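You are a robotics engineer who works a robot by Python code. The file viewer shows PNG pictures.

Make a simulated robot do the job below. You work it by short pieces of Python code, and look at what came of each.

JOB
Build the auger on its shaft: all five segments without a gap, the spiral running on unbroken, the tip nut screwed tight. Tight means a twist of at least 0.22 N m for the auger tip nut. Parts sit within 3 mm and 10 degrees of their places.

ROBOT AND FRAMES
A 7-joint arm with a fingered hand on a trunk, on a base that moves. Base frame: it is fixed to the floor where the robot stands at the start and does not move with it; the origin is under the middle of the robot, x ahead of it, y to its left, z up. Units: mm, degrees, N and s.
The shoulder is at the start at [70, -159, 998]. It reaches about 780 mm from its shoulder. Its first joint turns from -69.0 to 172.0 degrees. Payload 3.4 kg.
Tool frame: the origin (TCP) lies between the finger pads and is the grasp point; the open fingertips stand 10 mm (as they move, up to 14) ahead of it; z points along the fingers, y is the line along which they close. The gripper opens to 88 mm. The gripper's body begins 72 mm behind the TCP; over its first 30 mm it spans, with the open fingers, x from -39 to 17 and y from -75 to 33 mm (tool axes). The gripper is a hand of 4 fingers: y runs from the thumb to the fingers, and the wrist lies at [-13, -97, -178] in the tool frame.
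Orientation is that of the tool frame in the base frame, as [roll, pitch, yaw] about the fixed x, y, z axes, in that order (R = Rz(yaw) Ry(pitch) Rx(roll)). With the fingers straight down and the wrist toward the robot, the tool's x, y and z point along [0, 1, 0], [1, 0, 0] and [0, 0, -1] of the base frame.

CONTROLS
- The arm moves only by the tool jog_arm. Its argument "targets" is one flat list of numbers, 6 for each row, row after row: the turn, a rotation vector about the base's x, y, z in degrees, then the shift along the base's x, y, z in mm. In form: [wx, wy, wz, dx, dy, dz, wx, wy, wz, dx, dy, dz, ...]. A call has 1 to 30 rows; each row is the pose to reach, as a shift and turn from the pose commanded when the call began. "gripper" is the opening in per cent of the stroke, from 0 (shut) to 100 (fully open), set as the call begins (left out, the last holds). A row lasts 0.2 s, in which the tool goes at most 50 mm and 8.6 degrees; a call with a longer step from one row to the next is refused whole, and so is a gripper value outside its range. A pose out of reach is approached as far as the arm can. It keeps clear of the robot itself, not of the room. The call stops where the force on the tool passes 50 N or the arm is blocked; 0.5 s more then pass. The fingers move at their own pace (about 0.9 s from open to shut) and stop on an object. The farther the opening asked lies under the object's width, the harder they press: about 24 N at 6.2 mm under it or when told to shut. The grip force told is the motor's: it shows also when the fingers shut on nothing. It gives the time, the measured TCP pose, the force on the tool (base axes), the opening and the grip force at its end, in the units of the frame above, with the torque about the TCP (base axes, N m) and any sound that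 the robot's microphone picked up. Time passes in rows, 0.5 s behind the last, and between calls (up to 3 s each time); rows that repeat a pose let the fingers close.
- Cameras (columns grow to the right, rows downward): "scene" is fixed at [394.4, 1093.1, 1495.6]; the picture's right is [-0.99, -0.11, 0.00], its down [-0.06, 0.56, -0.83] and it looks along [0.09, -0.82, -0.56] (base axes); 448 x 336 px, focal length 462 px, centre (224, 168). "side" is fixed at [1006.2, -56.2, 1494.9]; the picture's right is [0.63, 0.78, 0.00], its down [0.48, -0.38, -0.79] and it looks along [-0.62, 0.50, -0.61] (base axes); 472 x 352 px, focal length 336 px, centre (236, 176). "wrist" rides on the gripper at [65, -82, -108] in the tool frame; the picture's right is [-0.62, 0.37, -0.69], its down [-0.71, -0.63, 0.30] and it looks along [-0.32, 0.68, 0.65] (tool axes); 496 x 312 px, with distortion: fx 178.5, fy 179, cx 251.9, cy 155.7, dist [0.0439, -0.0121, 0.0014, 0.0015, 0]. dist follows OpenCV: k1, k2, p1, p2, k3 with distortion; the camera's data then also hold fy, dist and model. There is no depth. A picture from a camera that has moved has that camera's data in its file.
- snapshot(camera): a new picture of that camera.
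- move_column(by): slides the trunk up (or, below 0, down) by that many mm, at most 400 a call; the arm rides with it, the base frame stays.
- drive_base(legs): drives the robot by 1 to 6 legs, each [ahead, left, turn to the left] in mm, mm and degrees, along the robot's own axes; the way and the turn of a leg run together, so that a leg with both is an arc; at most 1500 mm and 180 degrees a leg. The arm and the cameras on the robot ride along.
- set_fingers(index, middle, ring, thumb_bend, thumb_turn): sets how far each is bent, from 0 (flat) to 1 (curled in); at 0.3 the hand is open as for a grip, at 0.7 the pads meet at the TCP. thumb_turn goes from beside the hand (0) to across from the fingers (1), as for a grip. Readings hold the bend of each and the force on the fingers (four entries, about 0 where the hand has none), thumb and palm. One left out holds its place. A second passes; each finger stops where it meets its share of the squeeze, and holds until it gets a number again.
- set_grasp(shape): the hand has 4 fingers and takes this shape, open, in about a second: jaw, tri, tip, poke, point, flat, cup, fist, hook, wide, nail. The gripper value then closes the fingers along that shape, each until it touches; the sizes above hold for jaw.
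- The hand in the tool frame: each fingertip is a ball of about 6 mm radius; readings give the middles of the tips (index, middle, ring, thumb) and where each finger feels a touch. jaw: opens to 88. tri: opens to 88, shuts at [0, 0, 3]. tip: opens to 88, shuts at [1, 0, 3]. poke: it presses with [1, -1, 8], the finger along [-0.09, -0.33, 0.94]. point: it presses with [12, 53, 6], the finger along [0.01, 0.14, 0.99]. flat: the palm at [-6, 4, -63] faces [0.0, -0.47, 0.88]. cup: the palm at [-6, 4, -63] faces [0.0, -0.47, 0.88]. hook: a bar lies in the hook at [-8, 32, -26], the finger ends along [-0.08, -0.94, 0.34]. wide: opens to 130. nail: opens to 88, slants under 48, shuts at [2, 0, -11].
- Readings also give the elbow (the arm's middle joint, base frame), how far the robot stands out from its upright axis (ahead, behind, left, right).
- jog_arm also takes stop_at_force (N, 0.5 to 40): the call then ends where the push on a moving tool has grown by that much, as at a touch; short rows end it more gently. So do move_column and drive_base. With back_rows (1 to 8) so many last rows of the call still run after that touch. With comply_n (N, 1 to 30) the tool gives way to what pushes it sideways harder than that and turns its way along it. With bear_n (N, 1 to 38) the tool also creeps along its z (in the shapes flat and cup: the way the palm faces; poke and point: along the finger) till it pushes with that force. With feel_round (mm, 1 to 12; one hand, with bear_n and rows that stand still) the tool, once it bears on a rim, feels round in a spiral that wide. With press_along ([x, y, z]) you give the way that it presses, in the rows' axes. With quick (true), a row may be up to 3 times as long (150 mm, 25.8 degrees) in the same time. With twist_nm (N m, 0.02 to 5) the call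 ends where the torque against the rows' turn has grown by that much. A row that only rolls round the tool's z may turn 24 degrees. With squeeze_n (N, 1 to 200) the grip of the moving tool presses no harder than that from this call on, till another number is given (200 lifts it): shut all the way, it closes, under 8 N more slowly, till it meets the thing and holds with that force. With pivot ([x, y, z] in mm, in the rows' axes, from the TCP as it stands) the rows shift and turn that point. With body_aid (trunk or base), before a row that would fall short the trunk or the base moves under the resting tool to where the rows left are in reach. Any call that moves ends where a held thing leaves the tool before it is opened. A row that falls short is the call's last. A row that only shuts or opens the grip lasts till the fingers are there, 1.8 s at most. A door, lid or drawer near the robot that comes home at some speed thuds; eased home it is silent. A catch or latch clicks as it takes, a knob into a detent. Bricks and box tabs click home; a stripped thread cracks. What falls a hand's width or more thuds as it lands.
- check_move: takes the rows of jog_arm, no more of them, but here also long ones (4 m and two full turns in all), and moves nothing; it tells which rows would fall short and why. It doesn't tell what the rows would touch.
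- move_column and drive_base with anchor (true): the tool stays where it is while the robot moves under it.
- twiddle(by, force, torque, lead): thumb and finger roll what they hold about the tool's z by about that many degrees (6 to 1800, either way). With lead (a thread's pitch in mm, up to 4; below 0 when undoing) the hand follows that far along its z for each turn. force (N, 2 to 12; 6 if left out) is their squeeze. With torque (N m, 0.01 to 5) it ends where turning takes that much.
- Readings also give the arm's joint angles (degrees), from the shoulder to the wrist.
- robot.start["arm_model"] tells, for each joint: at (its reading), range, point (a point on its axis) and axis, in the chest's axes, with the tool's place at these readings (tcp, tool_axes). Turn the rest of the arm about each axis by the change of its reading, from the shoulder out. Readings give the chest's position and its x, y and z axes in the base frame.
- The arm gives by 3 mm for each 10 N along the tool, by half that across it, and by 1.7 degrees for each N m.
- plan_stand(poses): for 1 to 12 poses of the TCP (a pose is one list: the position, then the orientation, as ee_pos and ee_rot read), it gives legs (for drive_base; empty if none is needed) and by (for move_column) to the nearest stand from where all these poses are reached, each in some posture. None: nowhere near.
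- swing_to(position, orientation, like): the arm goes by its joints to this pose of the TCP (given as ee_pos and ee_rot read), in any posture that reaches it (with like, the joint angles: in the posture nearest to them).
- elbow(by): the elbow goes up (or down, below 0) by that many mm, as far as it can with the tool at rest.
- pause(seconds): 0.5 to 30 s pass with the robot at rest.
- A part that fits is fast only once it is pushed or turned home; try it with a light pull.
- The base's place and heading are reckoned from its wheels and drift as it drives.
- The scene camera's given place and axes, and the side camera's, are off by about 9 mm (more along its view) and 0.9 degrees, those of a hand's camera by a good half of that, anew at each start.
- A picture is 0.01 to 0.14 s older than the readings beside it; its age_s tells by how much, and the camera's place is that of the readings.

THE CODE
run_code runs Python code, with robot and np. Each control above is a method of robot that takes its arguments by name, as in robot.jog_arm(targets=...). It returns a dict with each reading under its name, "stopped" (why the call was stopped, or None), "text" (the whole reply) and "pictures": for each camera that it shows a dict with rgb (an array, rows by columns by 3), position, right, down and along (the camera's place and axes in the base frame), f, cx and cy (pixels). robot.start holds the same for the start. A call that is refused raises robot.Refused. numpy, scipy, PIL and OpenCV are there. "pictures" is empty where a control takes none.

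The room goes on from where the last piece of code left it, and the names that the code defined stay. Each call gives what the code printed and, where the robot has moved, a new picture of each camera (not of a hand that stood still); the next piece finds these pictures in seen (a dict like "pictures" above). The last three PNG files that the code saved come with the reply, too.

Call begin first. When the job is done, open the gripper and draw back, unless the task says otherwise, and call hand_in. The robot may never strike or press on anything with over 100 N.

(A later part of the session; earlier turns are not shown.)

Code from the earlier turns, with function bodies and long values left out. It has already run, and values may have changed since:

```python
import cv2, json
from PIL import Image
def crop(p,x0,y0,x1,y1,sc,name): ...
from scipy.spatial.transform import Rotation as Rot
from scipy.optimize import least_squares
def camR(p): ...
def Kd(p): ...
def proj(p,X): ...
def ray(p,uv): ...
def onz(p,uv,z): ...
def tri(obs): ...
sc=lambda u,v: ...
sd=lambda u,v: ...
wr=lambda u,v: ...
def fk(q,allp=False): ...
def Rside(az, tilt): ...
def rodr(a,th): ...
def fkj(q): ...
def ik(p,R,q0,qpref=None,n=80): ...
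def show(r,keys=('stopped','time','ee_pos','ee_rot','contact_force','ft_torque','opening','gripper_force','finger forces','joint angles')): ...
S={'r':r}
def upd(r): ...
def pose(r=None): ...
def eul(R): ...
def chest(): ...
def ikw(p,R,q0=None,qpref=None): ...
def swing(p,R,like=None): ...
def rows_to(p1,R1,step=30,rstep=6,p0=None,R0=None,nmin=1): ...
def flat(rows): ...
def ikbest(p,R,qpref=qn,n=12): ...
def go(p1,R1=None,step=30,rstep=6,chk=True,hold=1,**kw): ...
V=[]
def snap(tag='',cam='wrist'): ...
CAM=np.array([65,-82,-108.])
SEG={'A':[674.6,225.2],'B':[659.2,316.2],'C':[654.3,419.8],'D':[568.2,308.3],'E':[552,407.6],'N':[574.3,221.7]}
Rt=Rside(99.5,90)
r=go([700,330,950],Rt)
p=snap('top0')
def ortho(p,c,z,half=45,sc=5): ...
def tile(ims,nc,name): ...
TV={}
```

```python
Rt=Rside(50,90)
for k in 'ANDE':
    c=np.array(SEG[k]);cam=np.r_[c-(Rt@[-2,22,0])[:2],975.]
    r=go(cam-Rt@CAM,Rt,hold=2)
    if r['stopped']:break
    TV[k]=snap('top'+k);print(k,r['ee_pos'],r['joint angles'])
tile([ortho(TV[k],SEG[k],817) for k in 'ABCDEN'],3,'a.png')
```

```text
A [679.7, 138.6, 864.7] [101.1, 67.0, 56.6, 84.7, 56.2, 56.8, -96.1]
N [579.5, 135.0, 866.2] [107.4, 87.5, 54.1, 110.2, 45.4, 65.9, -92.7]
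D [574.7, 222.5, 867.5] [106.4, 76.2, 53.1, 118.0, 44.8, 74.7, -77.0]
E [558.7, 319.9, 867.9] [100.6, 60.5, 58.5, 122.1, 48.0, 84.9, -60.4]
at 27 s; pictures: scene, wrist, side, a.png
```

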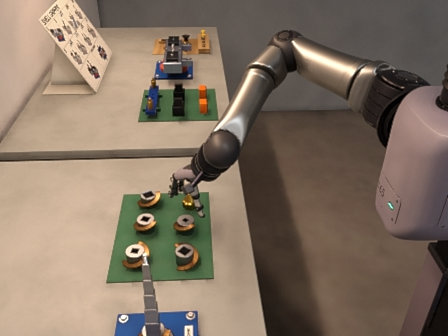

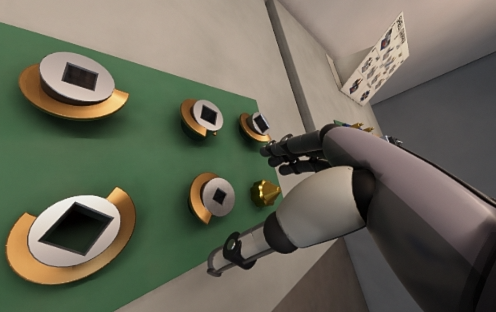

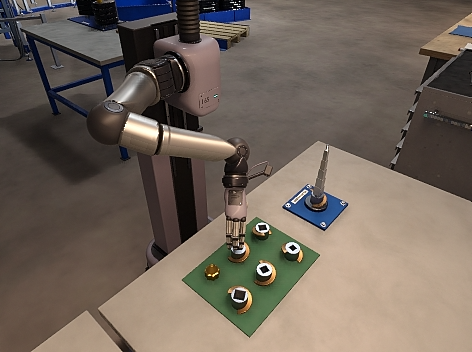

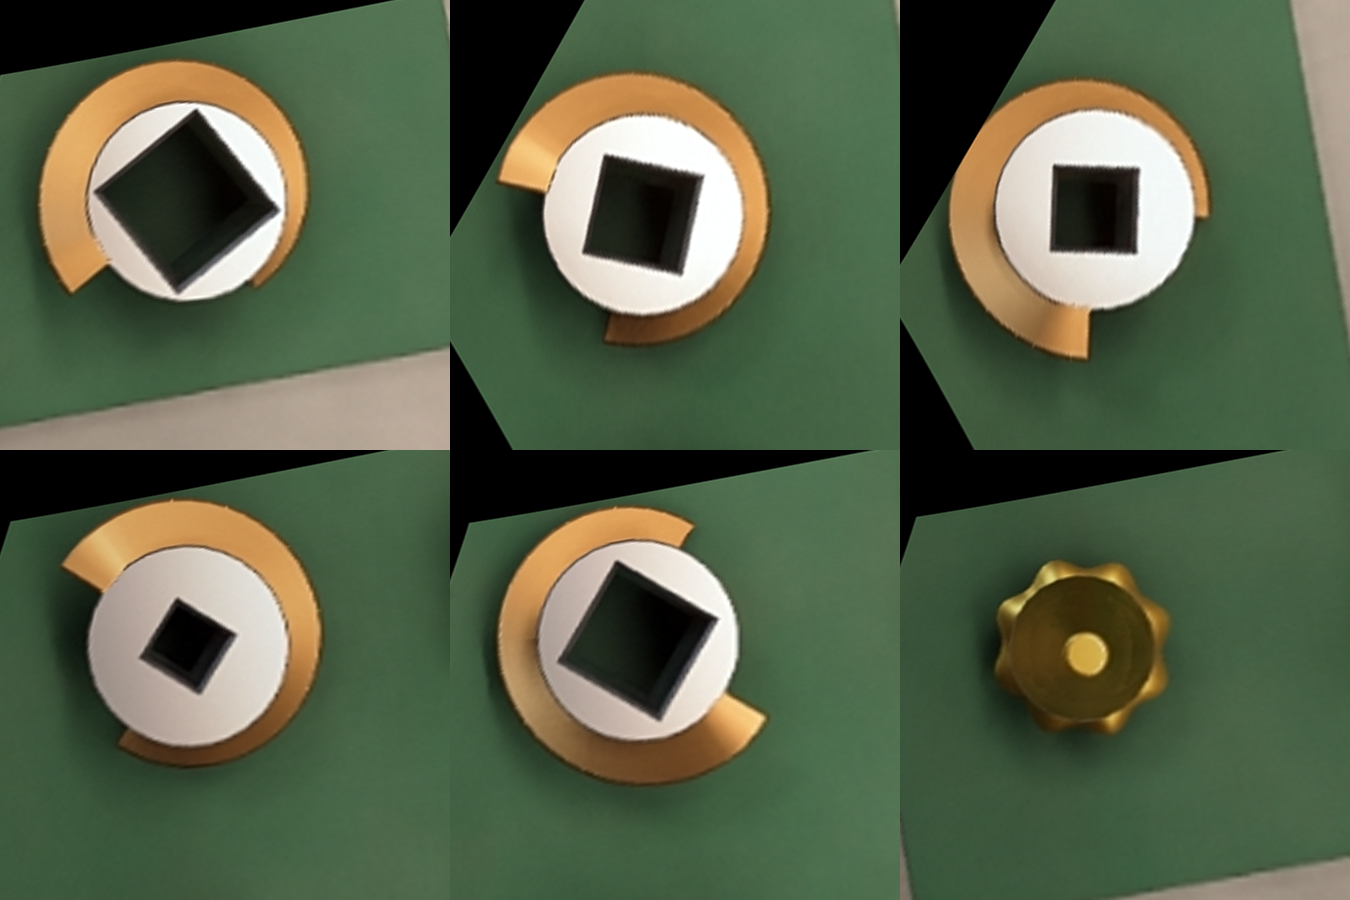

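```python
SH=np.array([560,617.])
r=go([560,350,930],Rt)
SV=[]
for (pp,az,t) in [([560,490,900],60,60),([600,500,960],80,50),([500,520,960],30,60)]:
    R=Rside(az,t)
    r=go(pp,R,hold=2);show(r)
    if r['stopped']:break
    SV.append(snap('shaft'))
tile([cv2.resize(p['rgb'],None,fx=1.6,fy=1.6,interpolation=cv2.INTER_CUBIC) for p in SV],2,'a.png')
```

```text
{'stopped': None, 'time': 30.8, 'ee_pos': [559.9, 488.2, 901.9], 'ee_rot': [179.8, -29.9, 59.9], 'contact_force': [0.3, -0.8, 0.4], 'ft_torque': [0.0, 0.01, 0.0], 'opening': 87.8, 'gripper_force': 0.0, 'finger forces': [0.0, 0.0, 0.0, 0.1, 0.0, 0.1], 'joint angles': [95.9, 47.5, 64.3, 128.5, 31.2, 75.6, -33.7]}
{'stopped': None, 'time': 32.2, 'ee_pos': [600.5, 502.2, 957.6], 'ee_rot': [-179.8, -40.0, 79.9], 'contact_force': [0.2, 0.6, -0.2], 'ft_torque': [-0.02, 0.0, -0.03], 'opening': 87.8, 'gripper_force': 0.0, 'finger forces': [0.1, 0.0, 0.1, 0.1, 0.1, 0.0], 'joint angles': [103.2, 57.6, 64.4, 121.9, 37.5, 42.8, -54.7]}
{'stopped': None, 'time': 34.6, 'ee_pos': [499.0, 518.2, 961.7], 'ee_rot': [179.9, -30.2, 30.0], 'contact_force': [-0.4, -0.9, -0.2], 'ft_torque': [0.02, -0.03, 0.02], 'opening': 87.8, 'gripper_force': 0.0, 'finger forces': [0.1, 0.1, 0.1, 0.1, 0.0, 0.0], 'joint angles': [102.8, 24.8, 72.6, 128.6, 60.8, 108.7, 0.8]}
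at 35 s; pictures: scene, wrist, side, a.png
```

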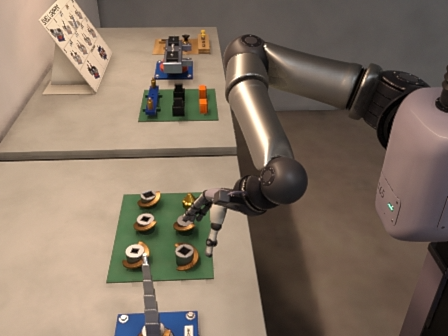

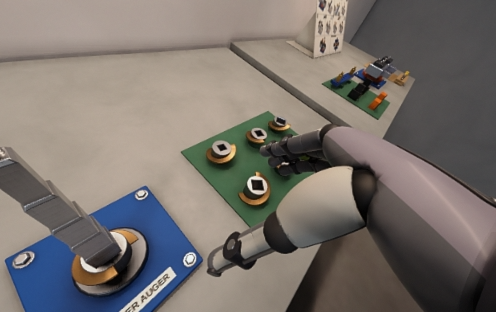

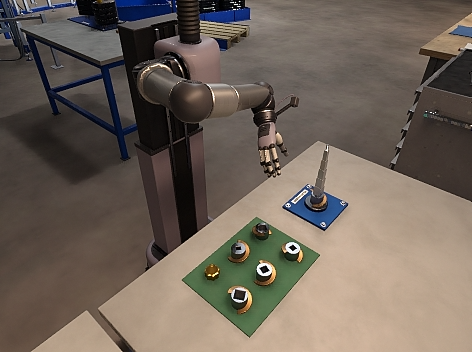

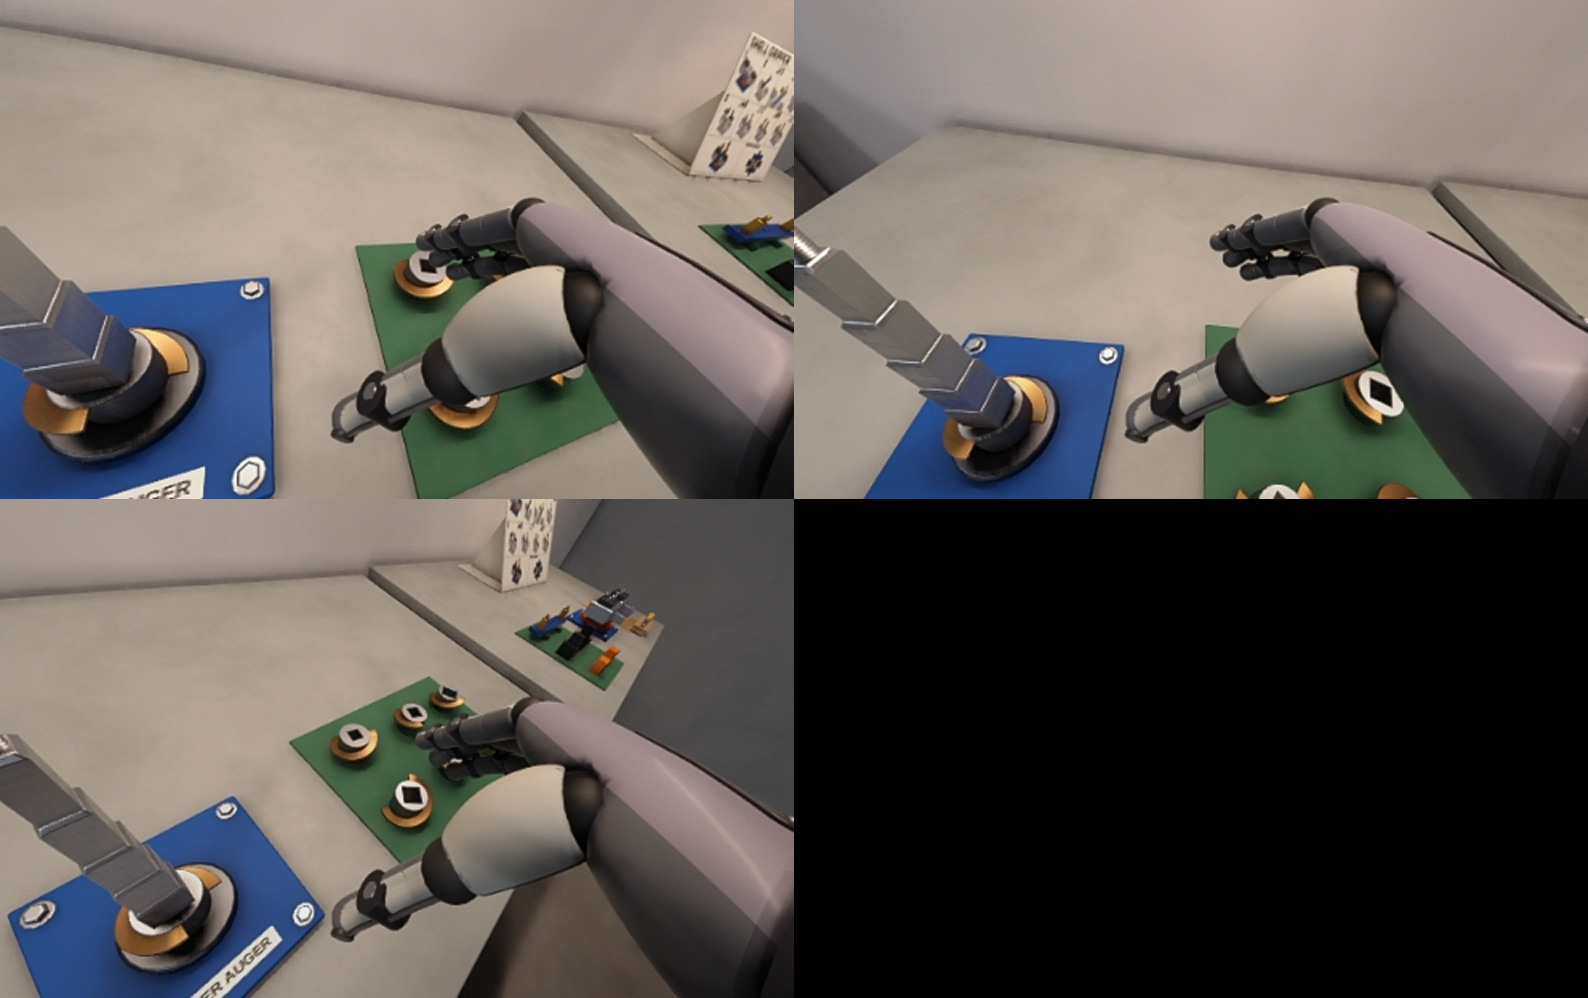

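```python
for p in V:
    e,R=p['ee']
    print(p['tag'],R.T@(p['position']-e),Rot.from_matrix(R.T@camR(p).T).as_euler('xyz',degrees=True))
for i in range(4):
    r=upd(robot.pause(seconds=0.5));p=robot.snapshot(camera='wrist')['pictures']['wrist']
    print(r['ee_pos'],r['ee_rot'],r['chest position'],r['contact_force'],p['position'],repr(p['along'].tolist()))
crop(SV[0],0,130,200,312,6,'a.png')
crop(SV[1],0,130,220,312,6,'b.png')
crop(SV[2],0,130,220,312,6,'c.png')
```

```text
top0 [  65.52  -80.51 -109.85] [ 25.07  43.9  149.47]
topC [  64.52  -81.88 -108.87] [ 24.9   43.82 149.32]
topB [  63.39  -81.77 -108.92] [ 25.08  43.64 149.3 ]
topA [  63.56  -83.71 -108.4 ] [ 24.97  43.79 149.24]
topN [  66.39  -81.85 -109.02] [ 24.94  43.95 149.26]
topD [  64.48  -82.04 -109.2 ] [ 25.02  43.81 149.48]
topE [  65.02  -82.56 -110.13] [ 24.96  43.8  149.18]
shaft [  64.71  -81.69 -107.62] [ 25.11  43.81 149.36]
shaft [  64.09  -82.08 -110.42] [ 25.19  43.88 149.56]
shaft [  67.12  -81.68 -108.72] [ 25.05  43.96 149.35]
[499.0, 518.6, 961.6] [179.7, -30.0, 30.2] [73.0, 473.6, 1141.3] [-0.5, -0.3, 0.3] [ 460.9  591.2 1089.2] [0.3835, -0.5702, -0.7265]
[499.0, 518.6, 961.6] [179.7, -30.0, 30.2] [73.0, 473.6, 1141.3] [-0.7, 0.7, -0.9] [ 460.9  591.1 1089.2] [0.3835, -0.5701, -0.7266]
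[499.0, 518.6, 961.6] [179.7, -30.0, 30.2] [73.0, 473.6, 1141.3] [0.8, -0.2, -0.1] [ 460.9  591.1 1089.2] [0.3835, -0.5701, -0.7266]
[499.0, 518.6, 961.6] [179.7, -30.0, 30.2] [73.0, 473.6, 1141.3] [0.4, 0.4, 0.2] [ 460.9  591.2 1089.2] [0.3836, -0.5701, -0.7265]
at 37 s; pictures: scene, wrist, side, a.png, b.png, c.png
```

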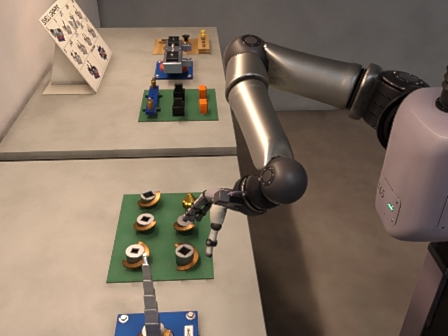

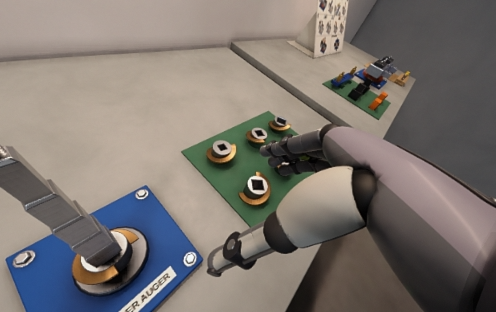

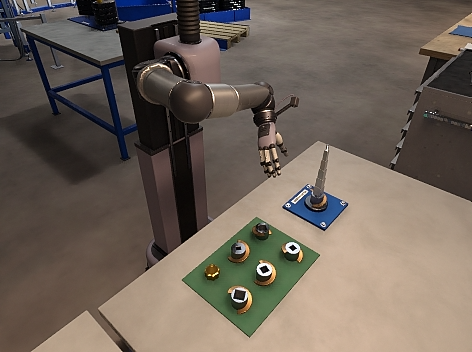

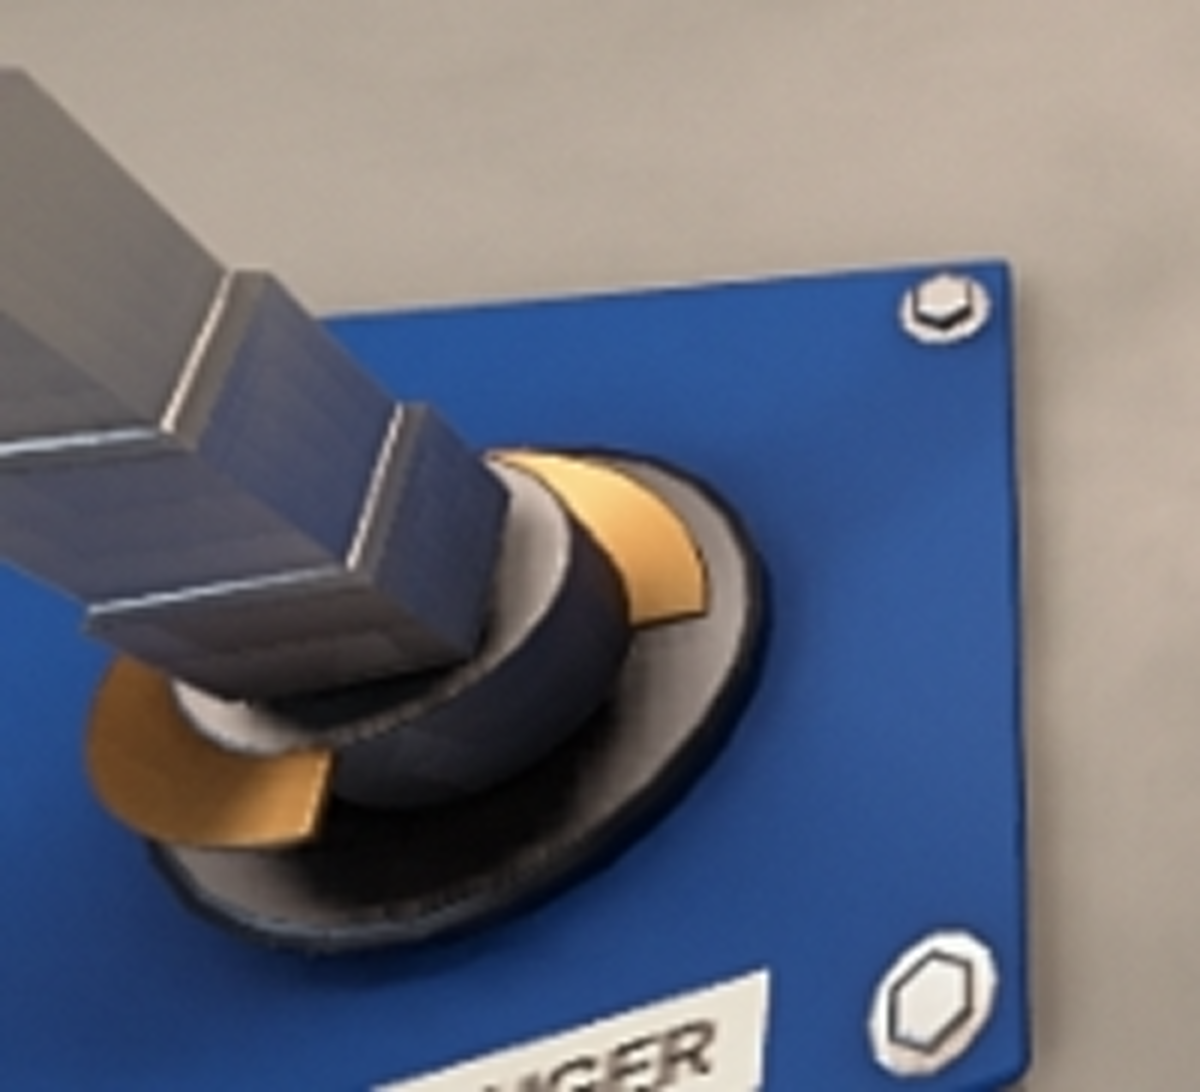

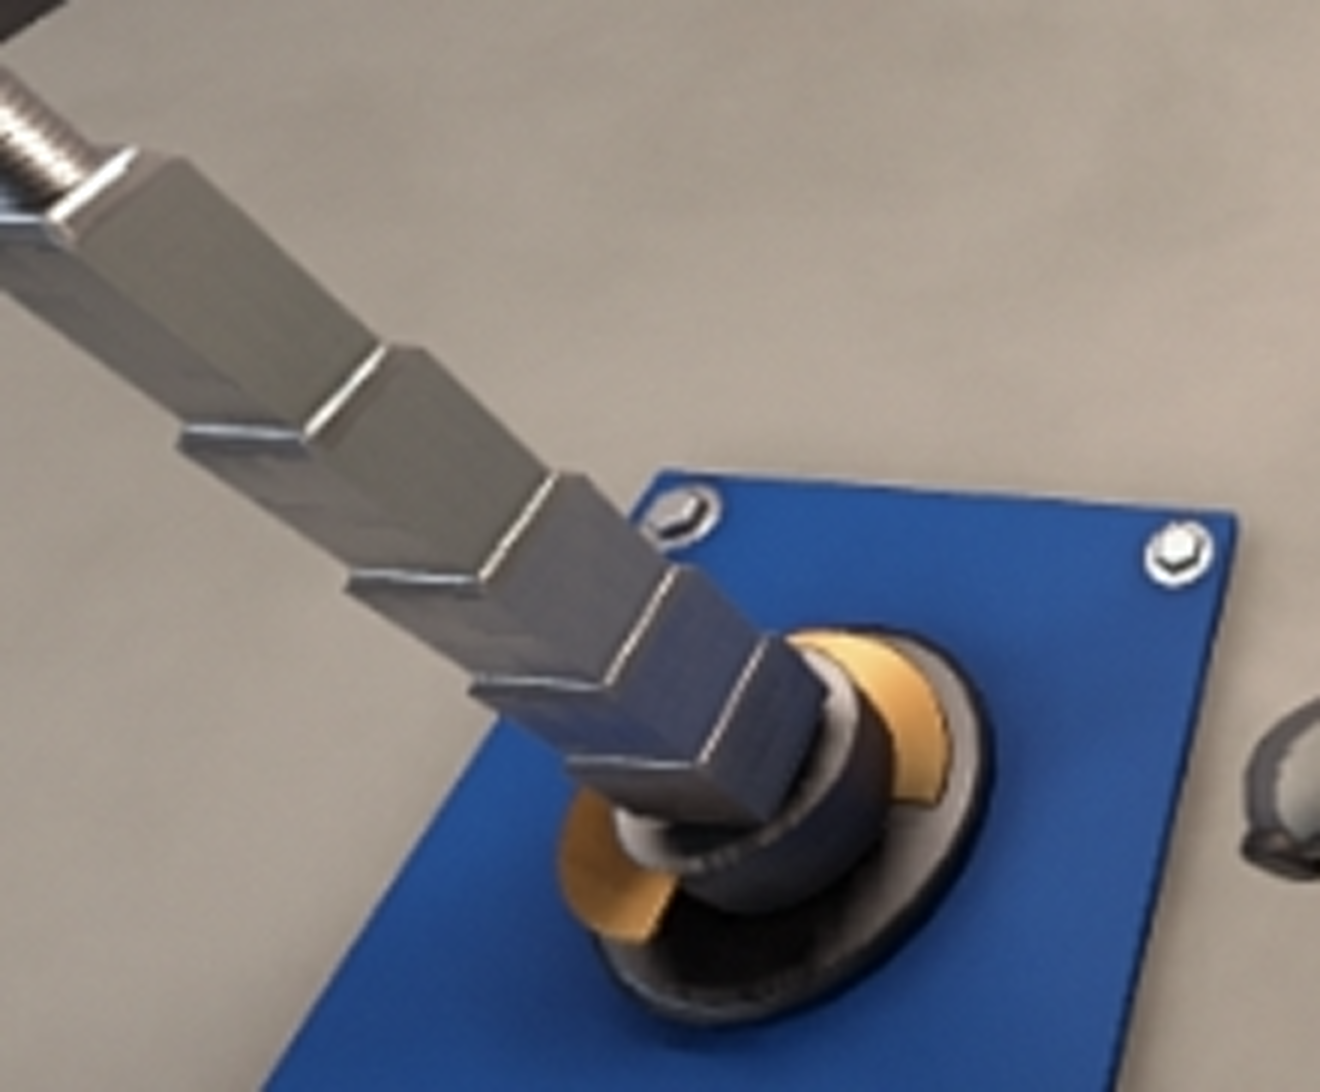

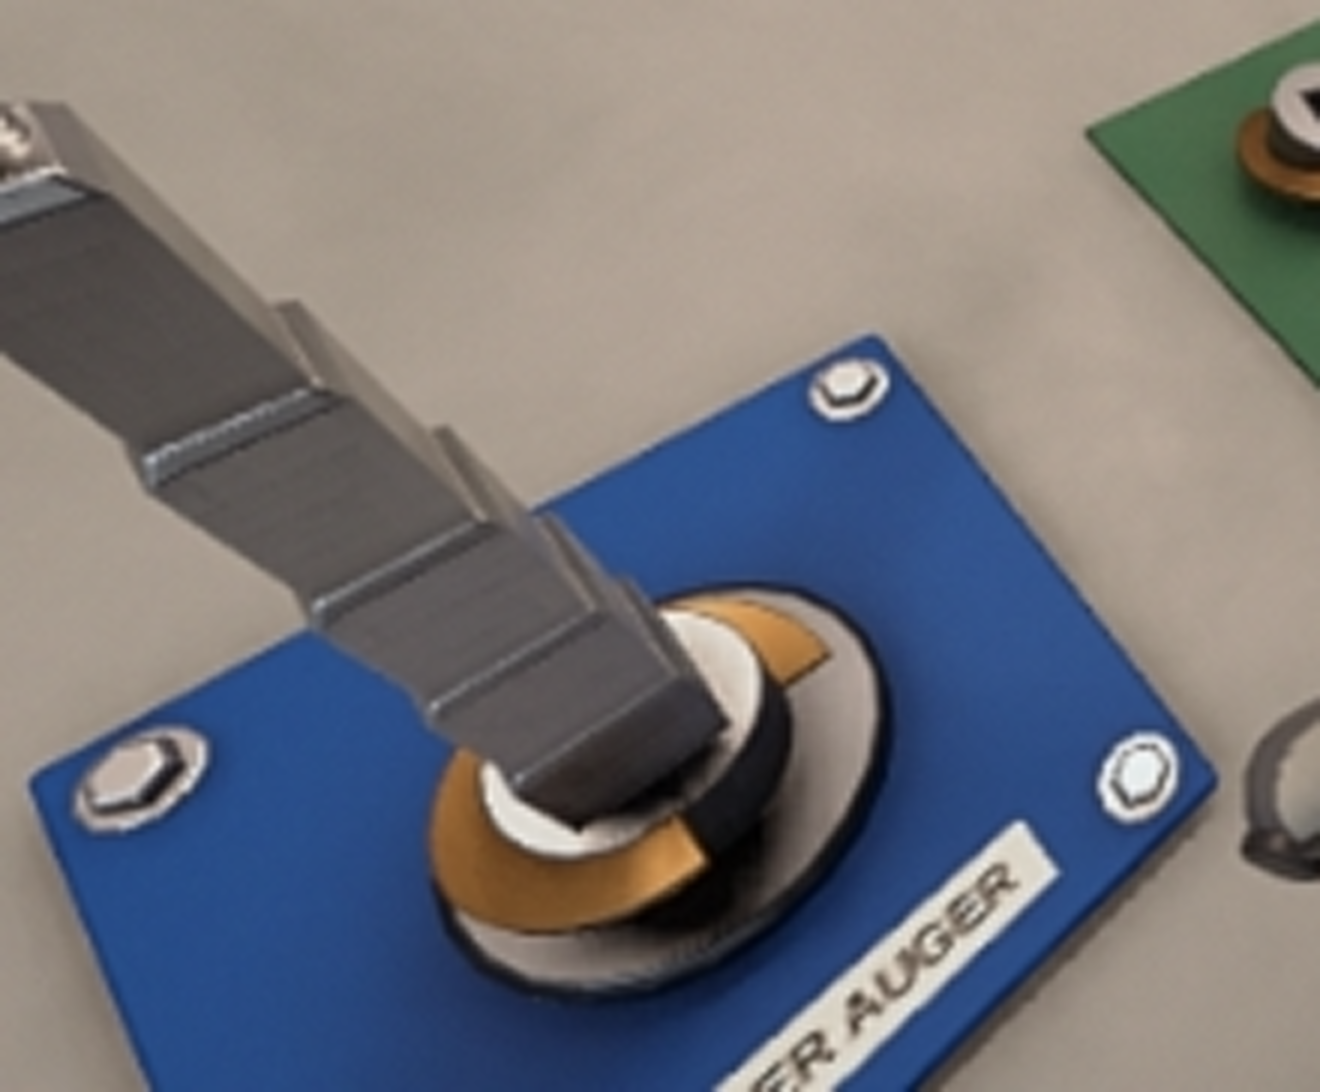

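```python
CMD={}
def goc(p1,R1=None,step=30,rstep=6,chk=True,hold=1,**kw):
    # like go, but relative to my record of the commanded pose
    p0,R0=CMD['p'],CMD['R']
    if R1 is None:R1=R0
    p1=np.array(p1,float)
    rows=rows_to(p1,R1,step,rstep,p0,R0)
    if len(rows)+hold>30:
        m=rows[25]
        r=goc(p0+m[3:],Rot.from_rotvec(m[:3],degrees=True).as_matrix()@R0,step*1.01,rstep*1.01,chk,0,**kw)
        if r['stopped']:return r
        return goc(p1,R1,step,rstep,chk,hold,**kw)
    if chk:
        t=robot.check_move(targets=flat(rows))['text']
        if 'every row is in reach' not in t: raise RuntimeError(t)
    rows=rows+[rows[-1]]*hold
    r=upd(robot.jog_arm(targets=flat(rows),**kw))
    if r['stopped']:
        print('STOPPED',r['stopped']);CMD['p'],CMD['R']=pose()
    else: CMD['p'],CMD['R']=p1,R1
    return r
CMD['p'],CMD['R']=pose()
_snap=snap
def snap(tag='',cam='wrist'):
    p=_snap(tag,cam);p['cmd']=(CMD['p'].copy(),CMD['R'].copy());return p
goc([520,520,1050],Rside(50,60))
for (pp,az,t) in [([570,560,1045],60,70),([630,570,1045],110,75),([640,600,1045],140,60),([660,560,950],125,55),([650,540,880],110,60)]:
    R=Rside(az,t)
    r=goc(pp,R,hold=2);show(r)
    if r['stopped']:break
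    SV.append(snap('shaft'))
tile([cv2.resize(p['rgb'],None,fx=1.6,fy=1.6,interpolation=cv2.INTER_CUBIC) for p in SV[3:]],2,'a.png')
```

```text
{'stopped': None, 'time': 39.3, 'ee_pos': [572.4, 561.6, 1045.4], 'ee_rot': [-179.8, -20.1, 59.6], 'contact_force': [-0.2, -0.1, -0.2], 'ft_torque': [0.03, -0.02, 0.04], 'opening': 87.8, 'gripper_force': 0.1, 'finger forces': [0.0, 0.1, 0.0, 0.0, 0.0, 0.0], 'joint angles': [118.8, 28.1, 72.4, 112.8, 70.8, 83.1, -48.0]}
{'stopped': None, 'time': 42.2, 'ee_pos': [628.6, 570.6, 1045.1], 'ee_rot': [-179.9, -15.1, 109.6], 'contact_force': [-0.1, 1.2, -0.7], 'ft_torque': [-0.02, -0.01, -0.02], 'opening': 87.8, 'gripper_force': 0.0, 'finger forces': [0.1, 0.0, 0.0, 0.0, 0.1, 0.1], 'joint angles': [111.4, 36.1, 75.2, 95.9, 85.0, 52.6, -120.0]}
{'stopped': None, 'time': 44.8, 'ee_pos': [640.4, 599.8, 1043.8], 'ee_rot': [-179.7, -30.1, 139.6], 'contact_force': [0.1, 0.0, -0.2], 'ft_torque': [-0.04, 0.0, 0.04], 'opening': 87.8, 'gripper_force': 0.2, 'finger forces': [0.0, 0.0, 0.0, 0.0, 0.0, 0.0], 'joint angles': [74.7, 22.1, 128.9, 67.8, 90.2, 76.3, -172.6]}
{'stopped': None, 'time': 46.2, 'ee_pos': [660.3, 562.6, 948.6], 'ee_rot': [-179.9, -35.1, 124.9], 'contact_force': [-0.1, 0.7, 0.6], 'ft_torque': [-0.01, 0.03, 0.01], 'opening': 87.8, 'gripper_force': 0.1, 'finger forces': [0.0, 0.0, 0.1, 0.1, 0.1, 0.0], 'joint angles': [63.9, 32.8, 123.0, 75.0, 90.0, 58.3, -165.5]}
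{'stopped': None, 'time': 47.3, 'ee_pos': [651.1, 540.4, 879.0], 'ee_rot': [-179.8, -30.3, 109.7], 'contact_force': [-0.1, 0.2, 0.4], 'ft_torque': [-0.01, -0.02, 0.0], 'opening': 87.8, 'gripper_force': 0.0, 'finger forces': [0.1, 0.1, 0.0, 0.0, 0.0, 0.0], 'joint angles': [57.2, 40.5, 115.6, 88.1, 68.1, 45.7, -139.4]}
at 47 s; pictures: scene, wrist, side, a.png
```

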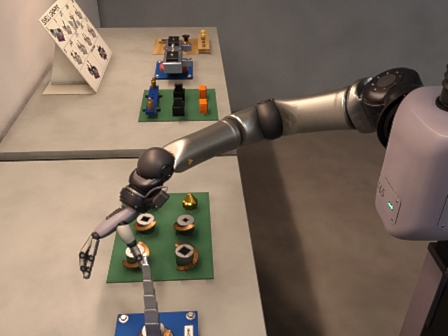

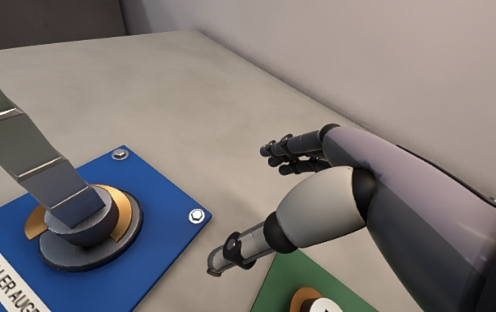

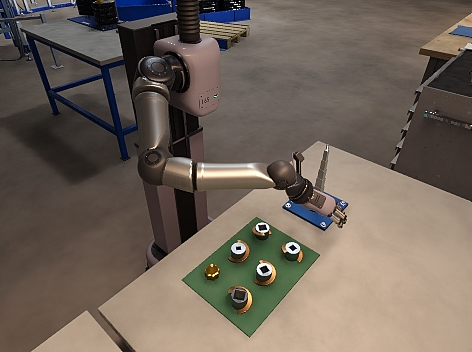

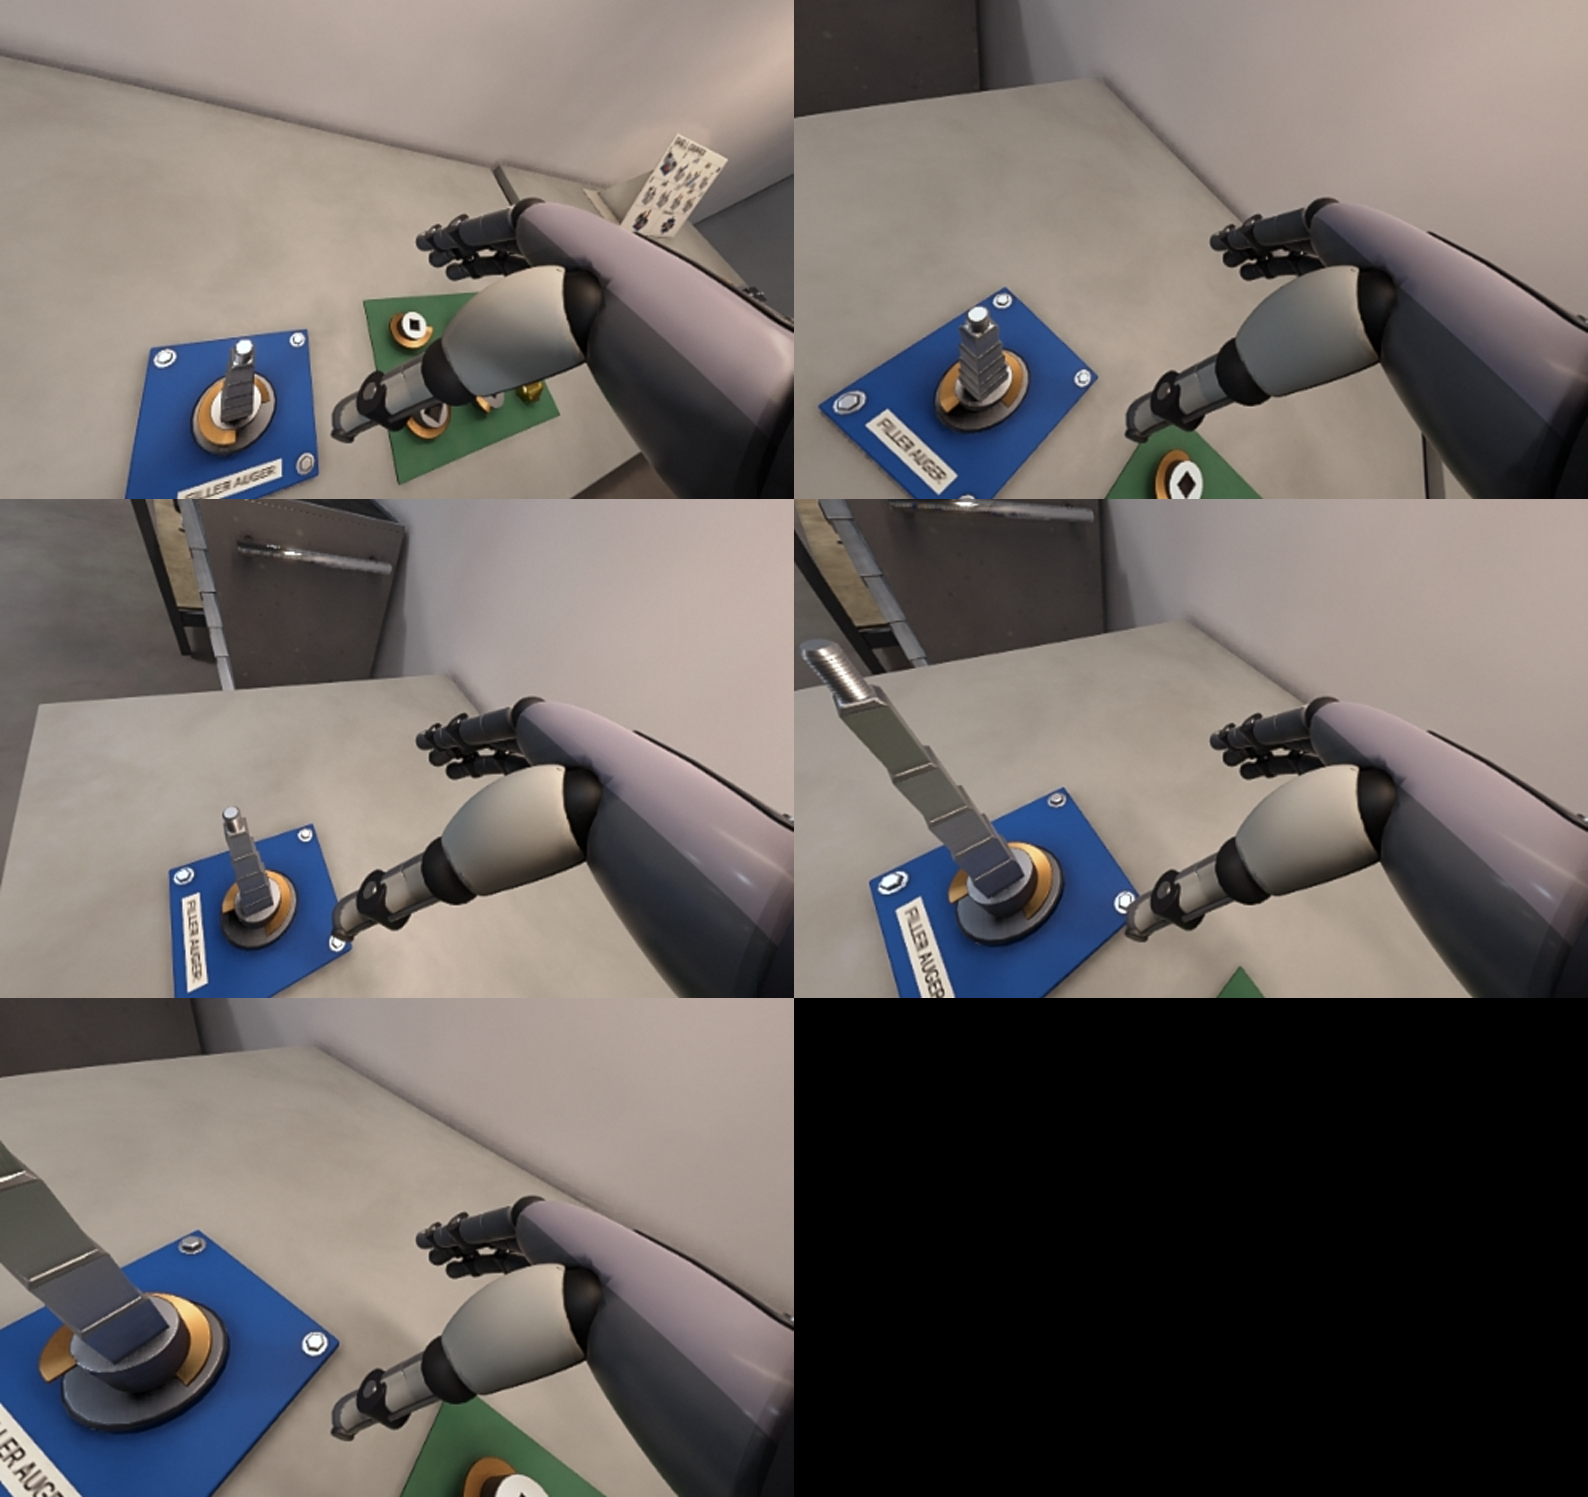

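```python
obsP=[(0,'b1',251,288),(0,'b2',248,475),(0,'m1',356,245),
(1,'b3',182,344),(1,'b1',314,354),(1,'m1',412,325),
(2,'b3',37,413),(2,'b1',226,310),(2,'b2',304,414),(2,'m1',290,244),(2,'m4',430,178),
(3,'b3',164,357),(3,'b1',297,339),(3,'b2',305,463),(3,'tip',244,347),(3,'m1',364,300),(3,'m2',398,483),(3,'m3',560,416),
(4,'b4',54,402),(4,'b3',209,299),(4,'b1',289,377),(4,'tip',183,314),
(5,'b4',183,376),(5,'b3',305,334),(5,'tip',231,314),
(6,'b4',98,382),(6,'b3',263,299),(6,'b1',331,402),(6,'m1',447,467),
(7,'b3',191,245),(7,'b1',315,343)]
obsP=[(SV[i],n,np.array([u,v])/1.6) for i,n,u,v in obsP if n not in('m2','m3','m4')]
def corr(p,d):
    q=dict(p);C=camR(p)
    q['position']=p['position']+d[:3]@C
    C2=Rot.from_rotvec(d[3:6],degrees=True).as_matrix().T@C
    q['right'],q['down'],q['along']=C2
    return q
names=sorted({n for _,n,_ in obsP})
X0=np.array([tri([(p,uv) for p,n,uv in obsP if n==k])[0] for k in names])
def res(x):
    X=x[6:].reshape(-1,3)
    return np.r_[np.concatenate([proj(corr(p,x[:6]),X[names.index(n)])[0]-uv for p,n,uv in obsP])/0.6,x[:3]/4,x[3:6]/0.4]
x0=np.r_[np.zeros(6),X0.ravel()]
print(np.std(res(x0))*.6)
o=least_squares(res,x0);print(o.x[:6],np.std(o.fun)*.6)
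for n,X in zip(names,o.x[6:].reshape(-1,3)):print(n,X)
print(np.sqrt(np.diag(np.linalg.inv(o.jac.T@o.jac)))[:9])
HE=o.x[:6].copy()
```

```text
1.3552748106438997
[-3.21 -2.26  4.74  0.25  0.05  0.16] 0.4677140496631828
b1 [635.58 576.56 792.28]
b2 [511.73 555.3  793.48]
b3 [613.87 700.05 792.59]
b4 [488.72 680.24 788.26]
m1 [700.09 485.8  782.7 ]
tip [ 560.76  627.37 1012.09]
[1.12 1.22 1.53 0.17 0.23 0.25 0.78 0.6  1.94]
at 47 s; pictures: none, as the robot has not moved
```

```python
from scipy.ndimage import map_coordinates
def handmask():
    m=np.zeros((312,496),np.uint8)
    cv2.fillPoly(m,[np.array([(254,146),(285,128),(330,118),(400,138),(496,190),(496,312),(395,312),(360,232),(300,254),(250,274),(210,284),(200,262),(230,225),(268,205),(285,183),(268,176)])],1)
    return m
HM=handmask()
def edges(p,X,Tn,rad=3,mask=HM,thr=8,sign=0):
    # X: 3D points, Tn: 3D tangents. returns idx, found uv, normals
    uv=proj(p,X);t=proj(p,X+0.2*Tn)-uv;t/=np.linalg.norm(t,axis=1)[:,None]+1e-12
    nn=np.c_[-t[:,1],t[:,0]]
    H,W=p['rgb'].shape[:2]
    Y=(X-p['position'])@camR(p).T
    ok=(uv[:,0]>rad+1)&(uv[:,0]<W-rad-2)&(uv[:,1]>rad+1)&(uv[:,1]<H-rad-2)&(Y[:,2]>0.45*np.linalg.norm(Y,axis=1))
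    idx=np.where(ok)[0]
    if mask is not None and len(idx): idx=idx[mask[uv[idx,1].astype(int),uv[idx,0].astype(int)]==0]
    if not len(idx): return idx,np.zeros((0,2)),np.zeros((0,2))
    ss=np.arange(-rad-.5,rad+.51,0.25)
    im=p['rgb'].astype(np.float32);pr=0
    for o_ in(-0.7,0,0.7):
        P=uv[idx,None]+ss[None,:,None]*nn[idx,None]+o_*t[idx,None]-0.5
        pr=pr+cv2.remap(im,P[...,0].astype(np.float32),P[...,1].astype(np.float32),cv2.INTER_CUBIC)/3
    dg=pr[:,4:]-pr[:,:-4];g=np.linalg.norm(dg,axis=2)/1.732;s2=ss[2:-2]
    if sign: g=g*(np.sign(dg.sum(2))==sign)
    k=g.argmax(1);good=(k>0)&(k<len(s2)-1)&(g.max(1)>thr);k=np.clip(k,1,len(s2)-2);a=np.arange(len(k))
    den=g[a,k-1]-2*g[a,k]+g[a,k+1];off=np.where(den<0,0.5*(g[a,k-1]-g[a,k+1])/(den-1e-9),0)
    sv=s2[k]+0.25*off
    return idx[good],(uv[idx]+sv[:,None]*nn[idx])[good],nn[idx][good]
def e2(a): a=np.radians(a);return np.stack([np.cos(a),np.sin(a),0*a],-1)
UP=np.array([0,0,1.])
def line(a,b,n,m=0.08):
    t=np.linspace(m,1-m,n)[:,None];return a+(b-a)*t,np.tile((b-a)/np.linalg.norm(b-a),(n,1))
def circ(c,r,n=36,a0=0,a1=360):
    a=a0+(a1-a0)*(np.arange(n)+.5)/n;return c+r*e2(a),e2(a+90)
def rectside(c,yaw,a,b,k,n):
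    u,v=e2(np.float64(yaw)),e2(np.float64(yaw+90))
    cs=[c+a*u-b*v,c+a*u+b*v,c-a*u+b*v,c-a*u-b*v]
    return line(cs[k],cs[(k+1)%4],n)
M={'plate':[562.5,628,9.8,75,75,788],'mat':[619,321,9.8,109,149,783.5],'shaft':[561,627.4,9.8,826,33],'w':[24,21,18,15,12.],'segz':[817,20.],'rc':[20.]}
def overlay(p,curves,box,sc,col=(255,0,0)):
    x0,y0,x1,y1=box
    a=cv2.resize(p['rgb'][y0:y1,x0:x1],None,fx=sc,fy=sc,interpolation=cv2.INTER_CUBIC).copy()
    for X in curves:
        Y=(X-p['position'])@camR(p).T
        for u,v in proj(p,X[Y[:,2]>0.4*np.linalg.norm(Y,axis=1)]) if (Y[:,2]>0.4*np.linalg.norm(Y,axis=1)).any() else []:
            cv2.circle(a,(int((u-x0)*sc),int((v-y0)*sc)),1,col,-1)
    return a
# step corners picked in view 1
p=corr(SV[1],HE)
for k,(u,v) in enumerate([(768,822),(703,770),(608,692),(484,588),(305,447),(66,240)]):
    d=ray(p,(u/6,130+v/6));w=[24,24,21,18,15,12][k]
    c=np.array([561,627.4,0])+w/2*(e2(np.float64(189.8))+e2(np.float64(279.8)))
    t=(c[:2]-p['position'][:2])@d[:2]/(d[:2]@d[:2]);X=p['position']+t*d
    print(k,X,c[:2])
tile([ortho(corr(TV[k],HE),SEG[k],817) for k in 'ABCDEN'],3,'a.png')
```

```text
0 [552.7  613.11 836.49] [551.22 613.53]
1 [552.93 613.05 867.42] [551.22 613.53]
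2 [553.94 614.83 899.59] [552.44 615.27]
3 [555.14 616.57 931.62] [553.66 617.  ]
4 [555.88 618.44 963.82] [554.89 618.73]
5 [557.39 620.08 994.76] [556.11 620.47]
at 47 s; pictures: a.png
```

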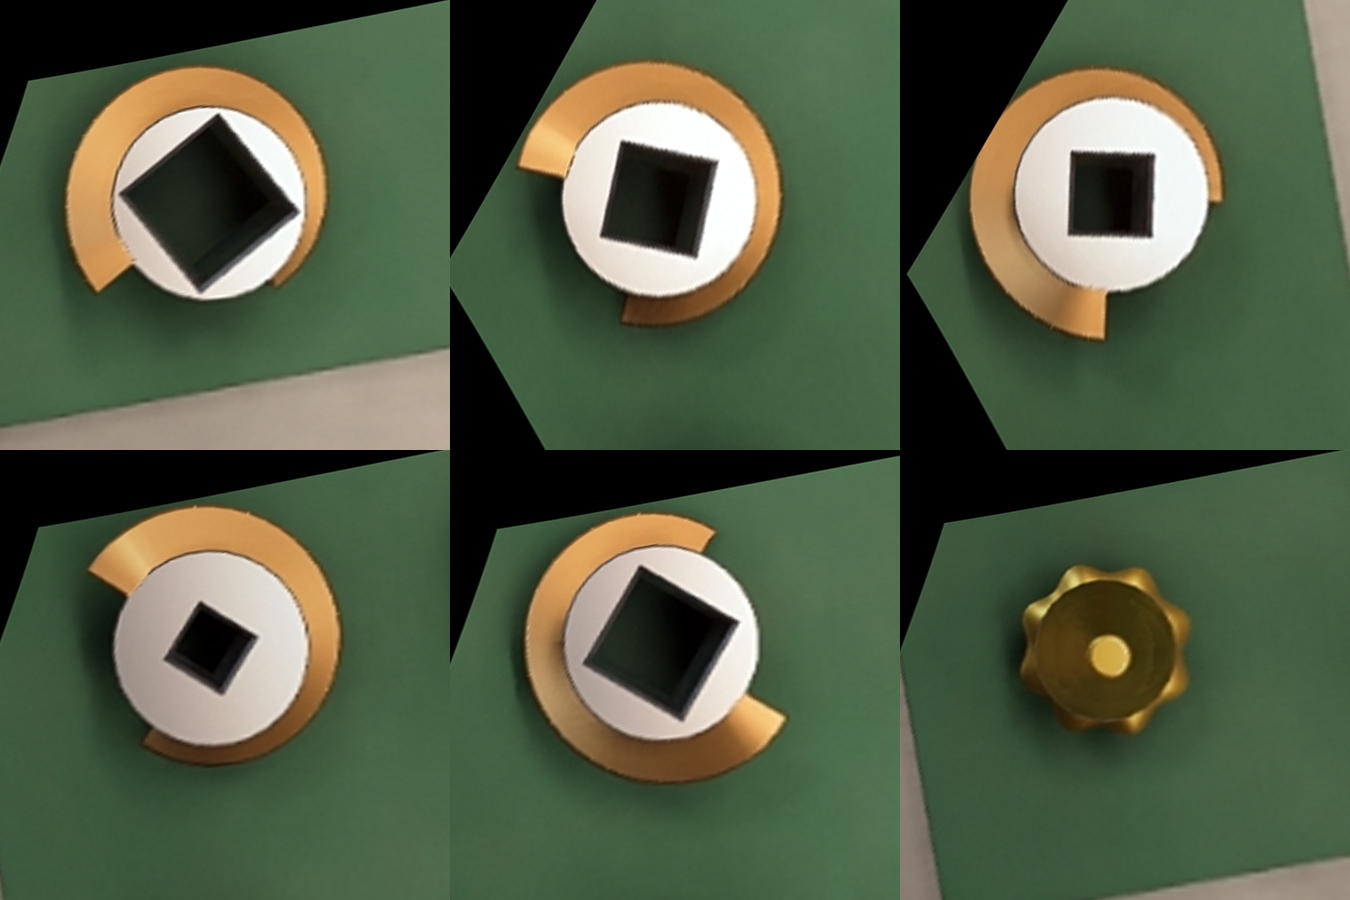

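```python
M={'he':HE.copy(),'plate':[562.5,628,9.8,75,75,789],'mat':[619,325,9.8,109,149,783.5],'shaft':[562,627.4,9.8,836],'w':[24,21,18,15,12.],'segz':[816.5,19.5],
'A':[671.4,229.6,217,25.4],'B':[656,321.5,169,19.6],'C':[651.5,426,270,16.8],'D':[565.4,313.8,147,13.6],'E':[549.3,413.8,329,22.6]}
M={k:np.array(v,float) for k,v in M.items()}
def shaft_edges(M,cam,ks=range(5)):
    out=[];x,y,yaw,z0=M['shaft']
    for k in ks:
        cs=np.array([x,y,0])+M['w'][k]/np.sqrt(2)*e2(yaw+45+90*np.arange(4))
        d=cs-cam;c0=np.array([x,y,0])-cam
        ang=np.arctan2(c0[0]*d[:,1]-c0[1]*d[:,0],d[:,:2]@c0[:2])
        dist=np.hypot(*c0[:2])
        if dist<45: continue
        for j in (ang.argmin(),ang.argmax()): out.append(('sh',k,int(j)))
    return out
def feat(M,f):
    if f[0]=='pl':
        x,y,yaw,a,b,z=M['plate'];return rectside(np.array([x,y,z]),yaw,a,b,f[1],20)
    if f[0]=='mat':
        x,y,yaw,a,b,z=M['mat'];return rectside(np.array([x,y,z]),yaw,a,b,f[1],30)
    if f[0]=='sh':
        x,y,yaw,z0=M['shaft'];k=f[1]
        c=np.array([x,y,z0+32*k])+M['w'][k]/np.sqrt(2)*e2(np.float64(yaw+45+90*f[2]))
        return line(c+UP*3,c+UP*27,6)
    if f[0]=='rim':
        x,y,yaw,w=M[f[1]];return circ(np.array([x,y,M['segz'][0]]),M['segz'][1],32)
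    if f[0]=='hole':
        x,y,yaw,w=M[f[1]];return rectside(np.array([x,y,M['segz'][0]]),yaw,w/2,w/2,f[2],5)
def feats(M,p):
    cam=p['position'];fs=[]
    x,y,yaw,a,b,z=M['plate']
    for k in range(4):
        if (cam-[x,y,z])@e2(np.float64(yaw+90*k))<a-5: fs.append(('pl',k))
    fs+=[('mat',k) for k in range(4)]
    if np.hypot(*(cam[:2]-M['shaft'][:2]))<250: fs+=shaft_edges(M,cam)
    for k in 'ABCDE':
        if np.linalg.norm(cam-np.r_[M[k][:2],816])<300: fs+=[('rim',k)]+[('hole',k,j) for j in range(4)]
    return fs
def BA(M,views,D,rads=(4,3,2,1.5)):
    keys=list(M);sz=[len(M[k]) for k in keys];cs=np.r_[0,np.cumsum(sz)];nv=len(views)
    unp=lambda x:({k:x[cs[i]:cs[i+1]] for i,k in enumerate(keys)},x[cs[-1]:].reshape(nv,6))
    x=np.r_[np.concatenate([M[k] for k in keys]),D.ravel()];xi=x.copy()
    for rad in rads:
        M,D=unp(x);obs=[]
        for p,d in zip(views,D):
            pc=corr(p,M['he']+d);o_=[]
            for f in feats(M,pc):
                i,uv,nn=edges(pc,*feat(M,f),rad=rad)
                if len(i)>1:o_.append((f,i,uv,nn))
            obs.append((o_,np.vstack([a[2] for a in o_]),np.vstack([a[3] for a in o_])))
        def rv(M,d,j):
            o_,uv,nn=obs[j]
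            X=np.vstack([feat(M,f)[0][i] for f,i,_,_ in o_])
            return ((proj(corr(views[j],M['he']+d),X)-uv)*nn).sum(1)
        for it in range(4):
            M,D=unp(x);H=np.zeros((len(x),len(x)));g=np.zeros(len(x));allr=[]
            for j in range(nv):
                r0=rv(M,D[j],j);J=np.zeros((len(r0),len(x)));allr.append(r0)
                for a in list(range(cs[-1]))+list(range(cs[-1]+6*j,cs[-1]+6*j+6)):
                    x2=x.copy();x2[a]+=1e-3;M2,D2=unp(x2);J[:,a]=(rv(M2,D2[j],j)-r0)/1e-3
                w=1/(1+(r0/(0.2*rad))**2)/0.5**2
                H+=J.T@(J*w[:,None]);g+=J.T@(w*r0)
            sg=np.r_[np.full(cs[-1],20.),np.tile([.6,.6,.6,.1,.1,.1],nv)];mu=np.r_[xi[:cs[-1]],np.zeros(6*nv)]
            H+=np.diag(1/sg**2);g+=(x-mu)/sg**2
            x=x-np.linalg.solve(H,g)
        print(rad,np.median(np.abs(np.concatenate(allr))),sum(map(len,allr)))
    return unp(x)+(unp(np.sqrt(np.diag(np.linalg.inv(H))))[0],)
import time;t=time.time()
views=list(V)
M,D,SG=BA(M,views,np.zeros((len(views),6)),(4,2.5,1.5))
print(time.time()-t)
for k in M:print(k,M[k],SG[k])
print(D)
ims=[]
for j in (0,6,7,8,11,13):
    pc=corr(views[j],M['he']+D[j]);ims.append(overlay(pc,[feat(M,f)[0] for f in feats(M,pc)],(0,60,280,312),2))
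tile(ims,3,'a.png')
```

```text
4 0.12800111631894834 1962
2.5 0.0978133728741627 1819
1.5 0.08332542077830085 1927
13.568004846572876
he [-3.79 -1.86  8.14  0.18 -0.22  0.26] [0.66 0.62 0.76 0.06 0.06 0.07]
plate [562.48 626.95   9.9   74.68  74.79 790.12] [0.43 0.41 0.1  0.19 0.21 1.27]
mat [615.88 322.69   9.91 109.88 149.99 783.97] [0.45 0.48 0.08 0.2  0.27 1.28]
shaft [562.55 627.05   9.71 833.34] [ 0.42  0.38  0.3  11.07]
w [22.65 19.74 16.88 13.88 10.87] [0.1  0.1  0.09 0.09 0.07]
segz [816.72  18.98] [1.21 0.04]
A [673.02 228.58 218.98  25.51] [0.53 0.59 0.35 0.1 ]
B [656.79 320.56 167.56  19.55] [0.46 0.47 0.41 0.09]
C [652.66 425.   268.32  16.6 ] [0.43 0.4  0.48 0.09]
D [565.13 313.04 148.26  13.6 ] [0.46 0.44 0.77 0.11]
E [549.38 412.17 330.1   22.66] [0.41 0.37 0.5  0.12]
[[-0.57  0.3  -0.06  0.02 -0.09  0.06]
 [ 0.28  0.08 -0.27  0.05 -0.02 -0.04]
 [-0.1   0.17 -0.16 -0.03 -0.02  0.01]
 [ 0.1  -1.24 -0.46  0.08  0.02  0.07]
 [ 0.45  0.34  0.63 -0.04  0.06  0.03]
 [-0.57  0.24 -0.35 -0.07 -0.06 -0.04]
 [-0.06  0.19  0.56 -0.02  0.02 -0.07]
 [ 0.01  0.2  -0.67 -0.03 -0.01 -0.01]
 [-0.59  0.3   0.39  0.03 -0.04 -0.02]
 [ 0.39  0.03  0.59 -0.02  0.07 -0.05]
 [ 0.27 -0.43 -0.39  0.02  0.04  0.06]
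 [ 0.23  0.23  0.34 -0.02  0.04 -0.02]
 [ 0.97  0.4   0.66 -0.08  0.09 -0.06]
 [-0.1  -0.25 -0.81  0.03 -0.04  0.02]
 [-0.71 -0.56  0.01  0.09 -0.06  0.06]]
at 47 s; pictures: a.png
```

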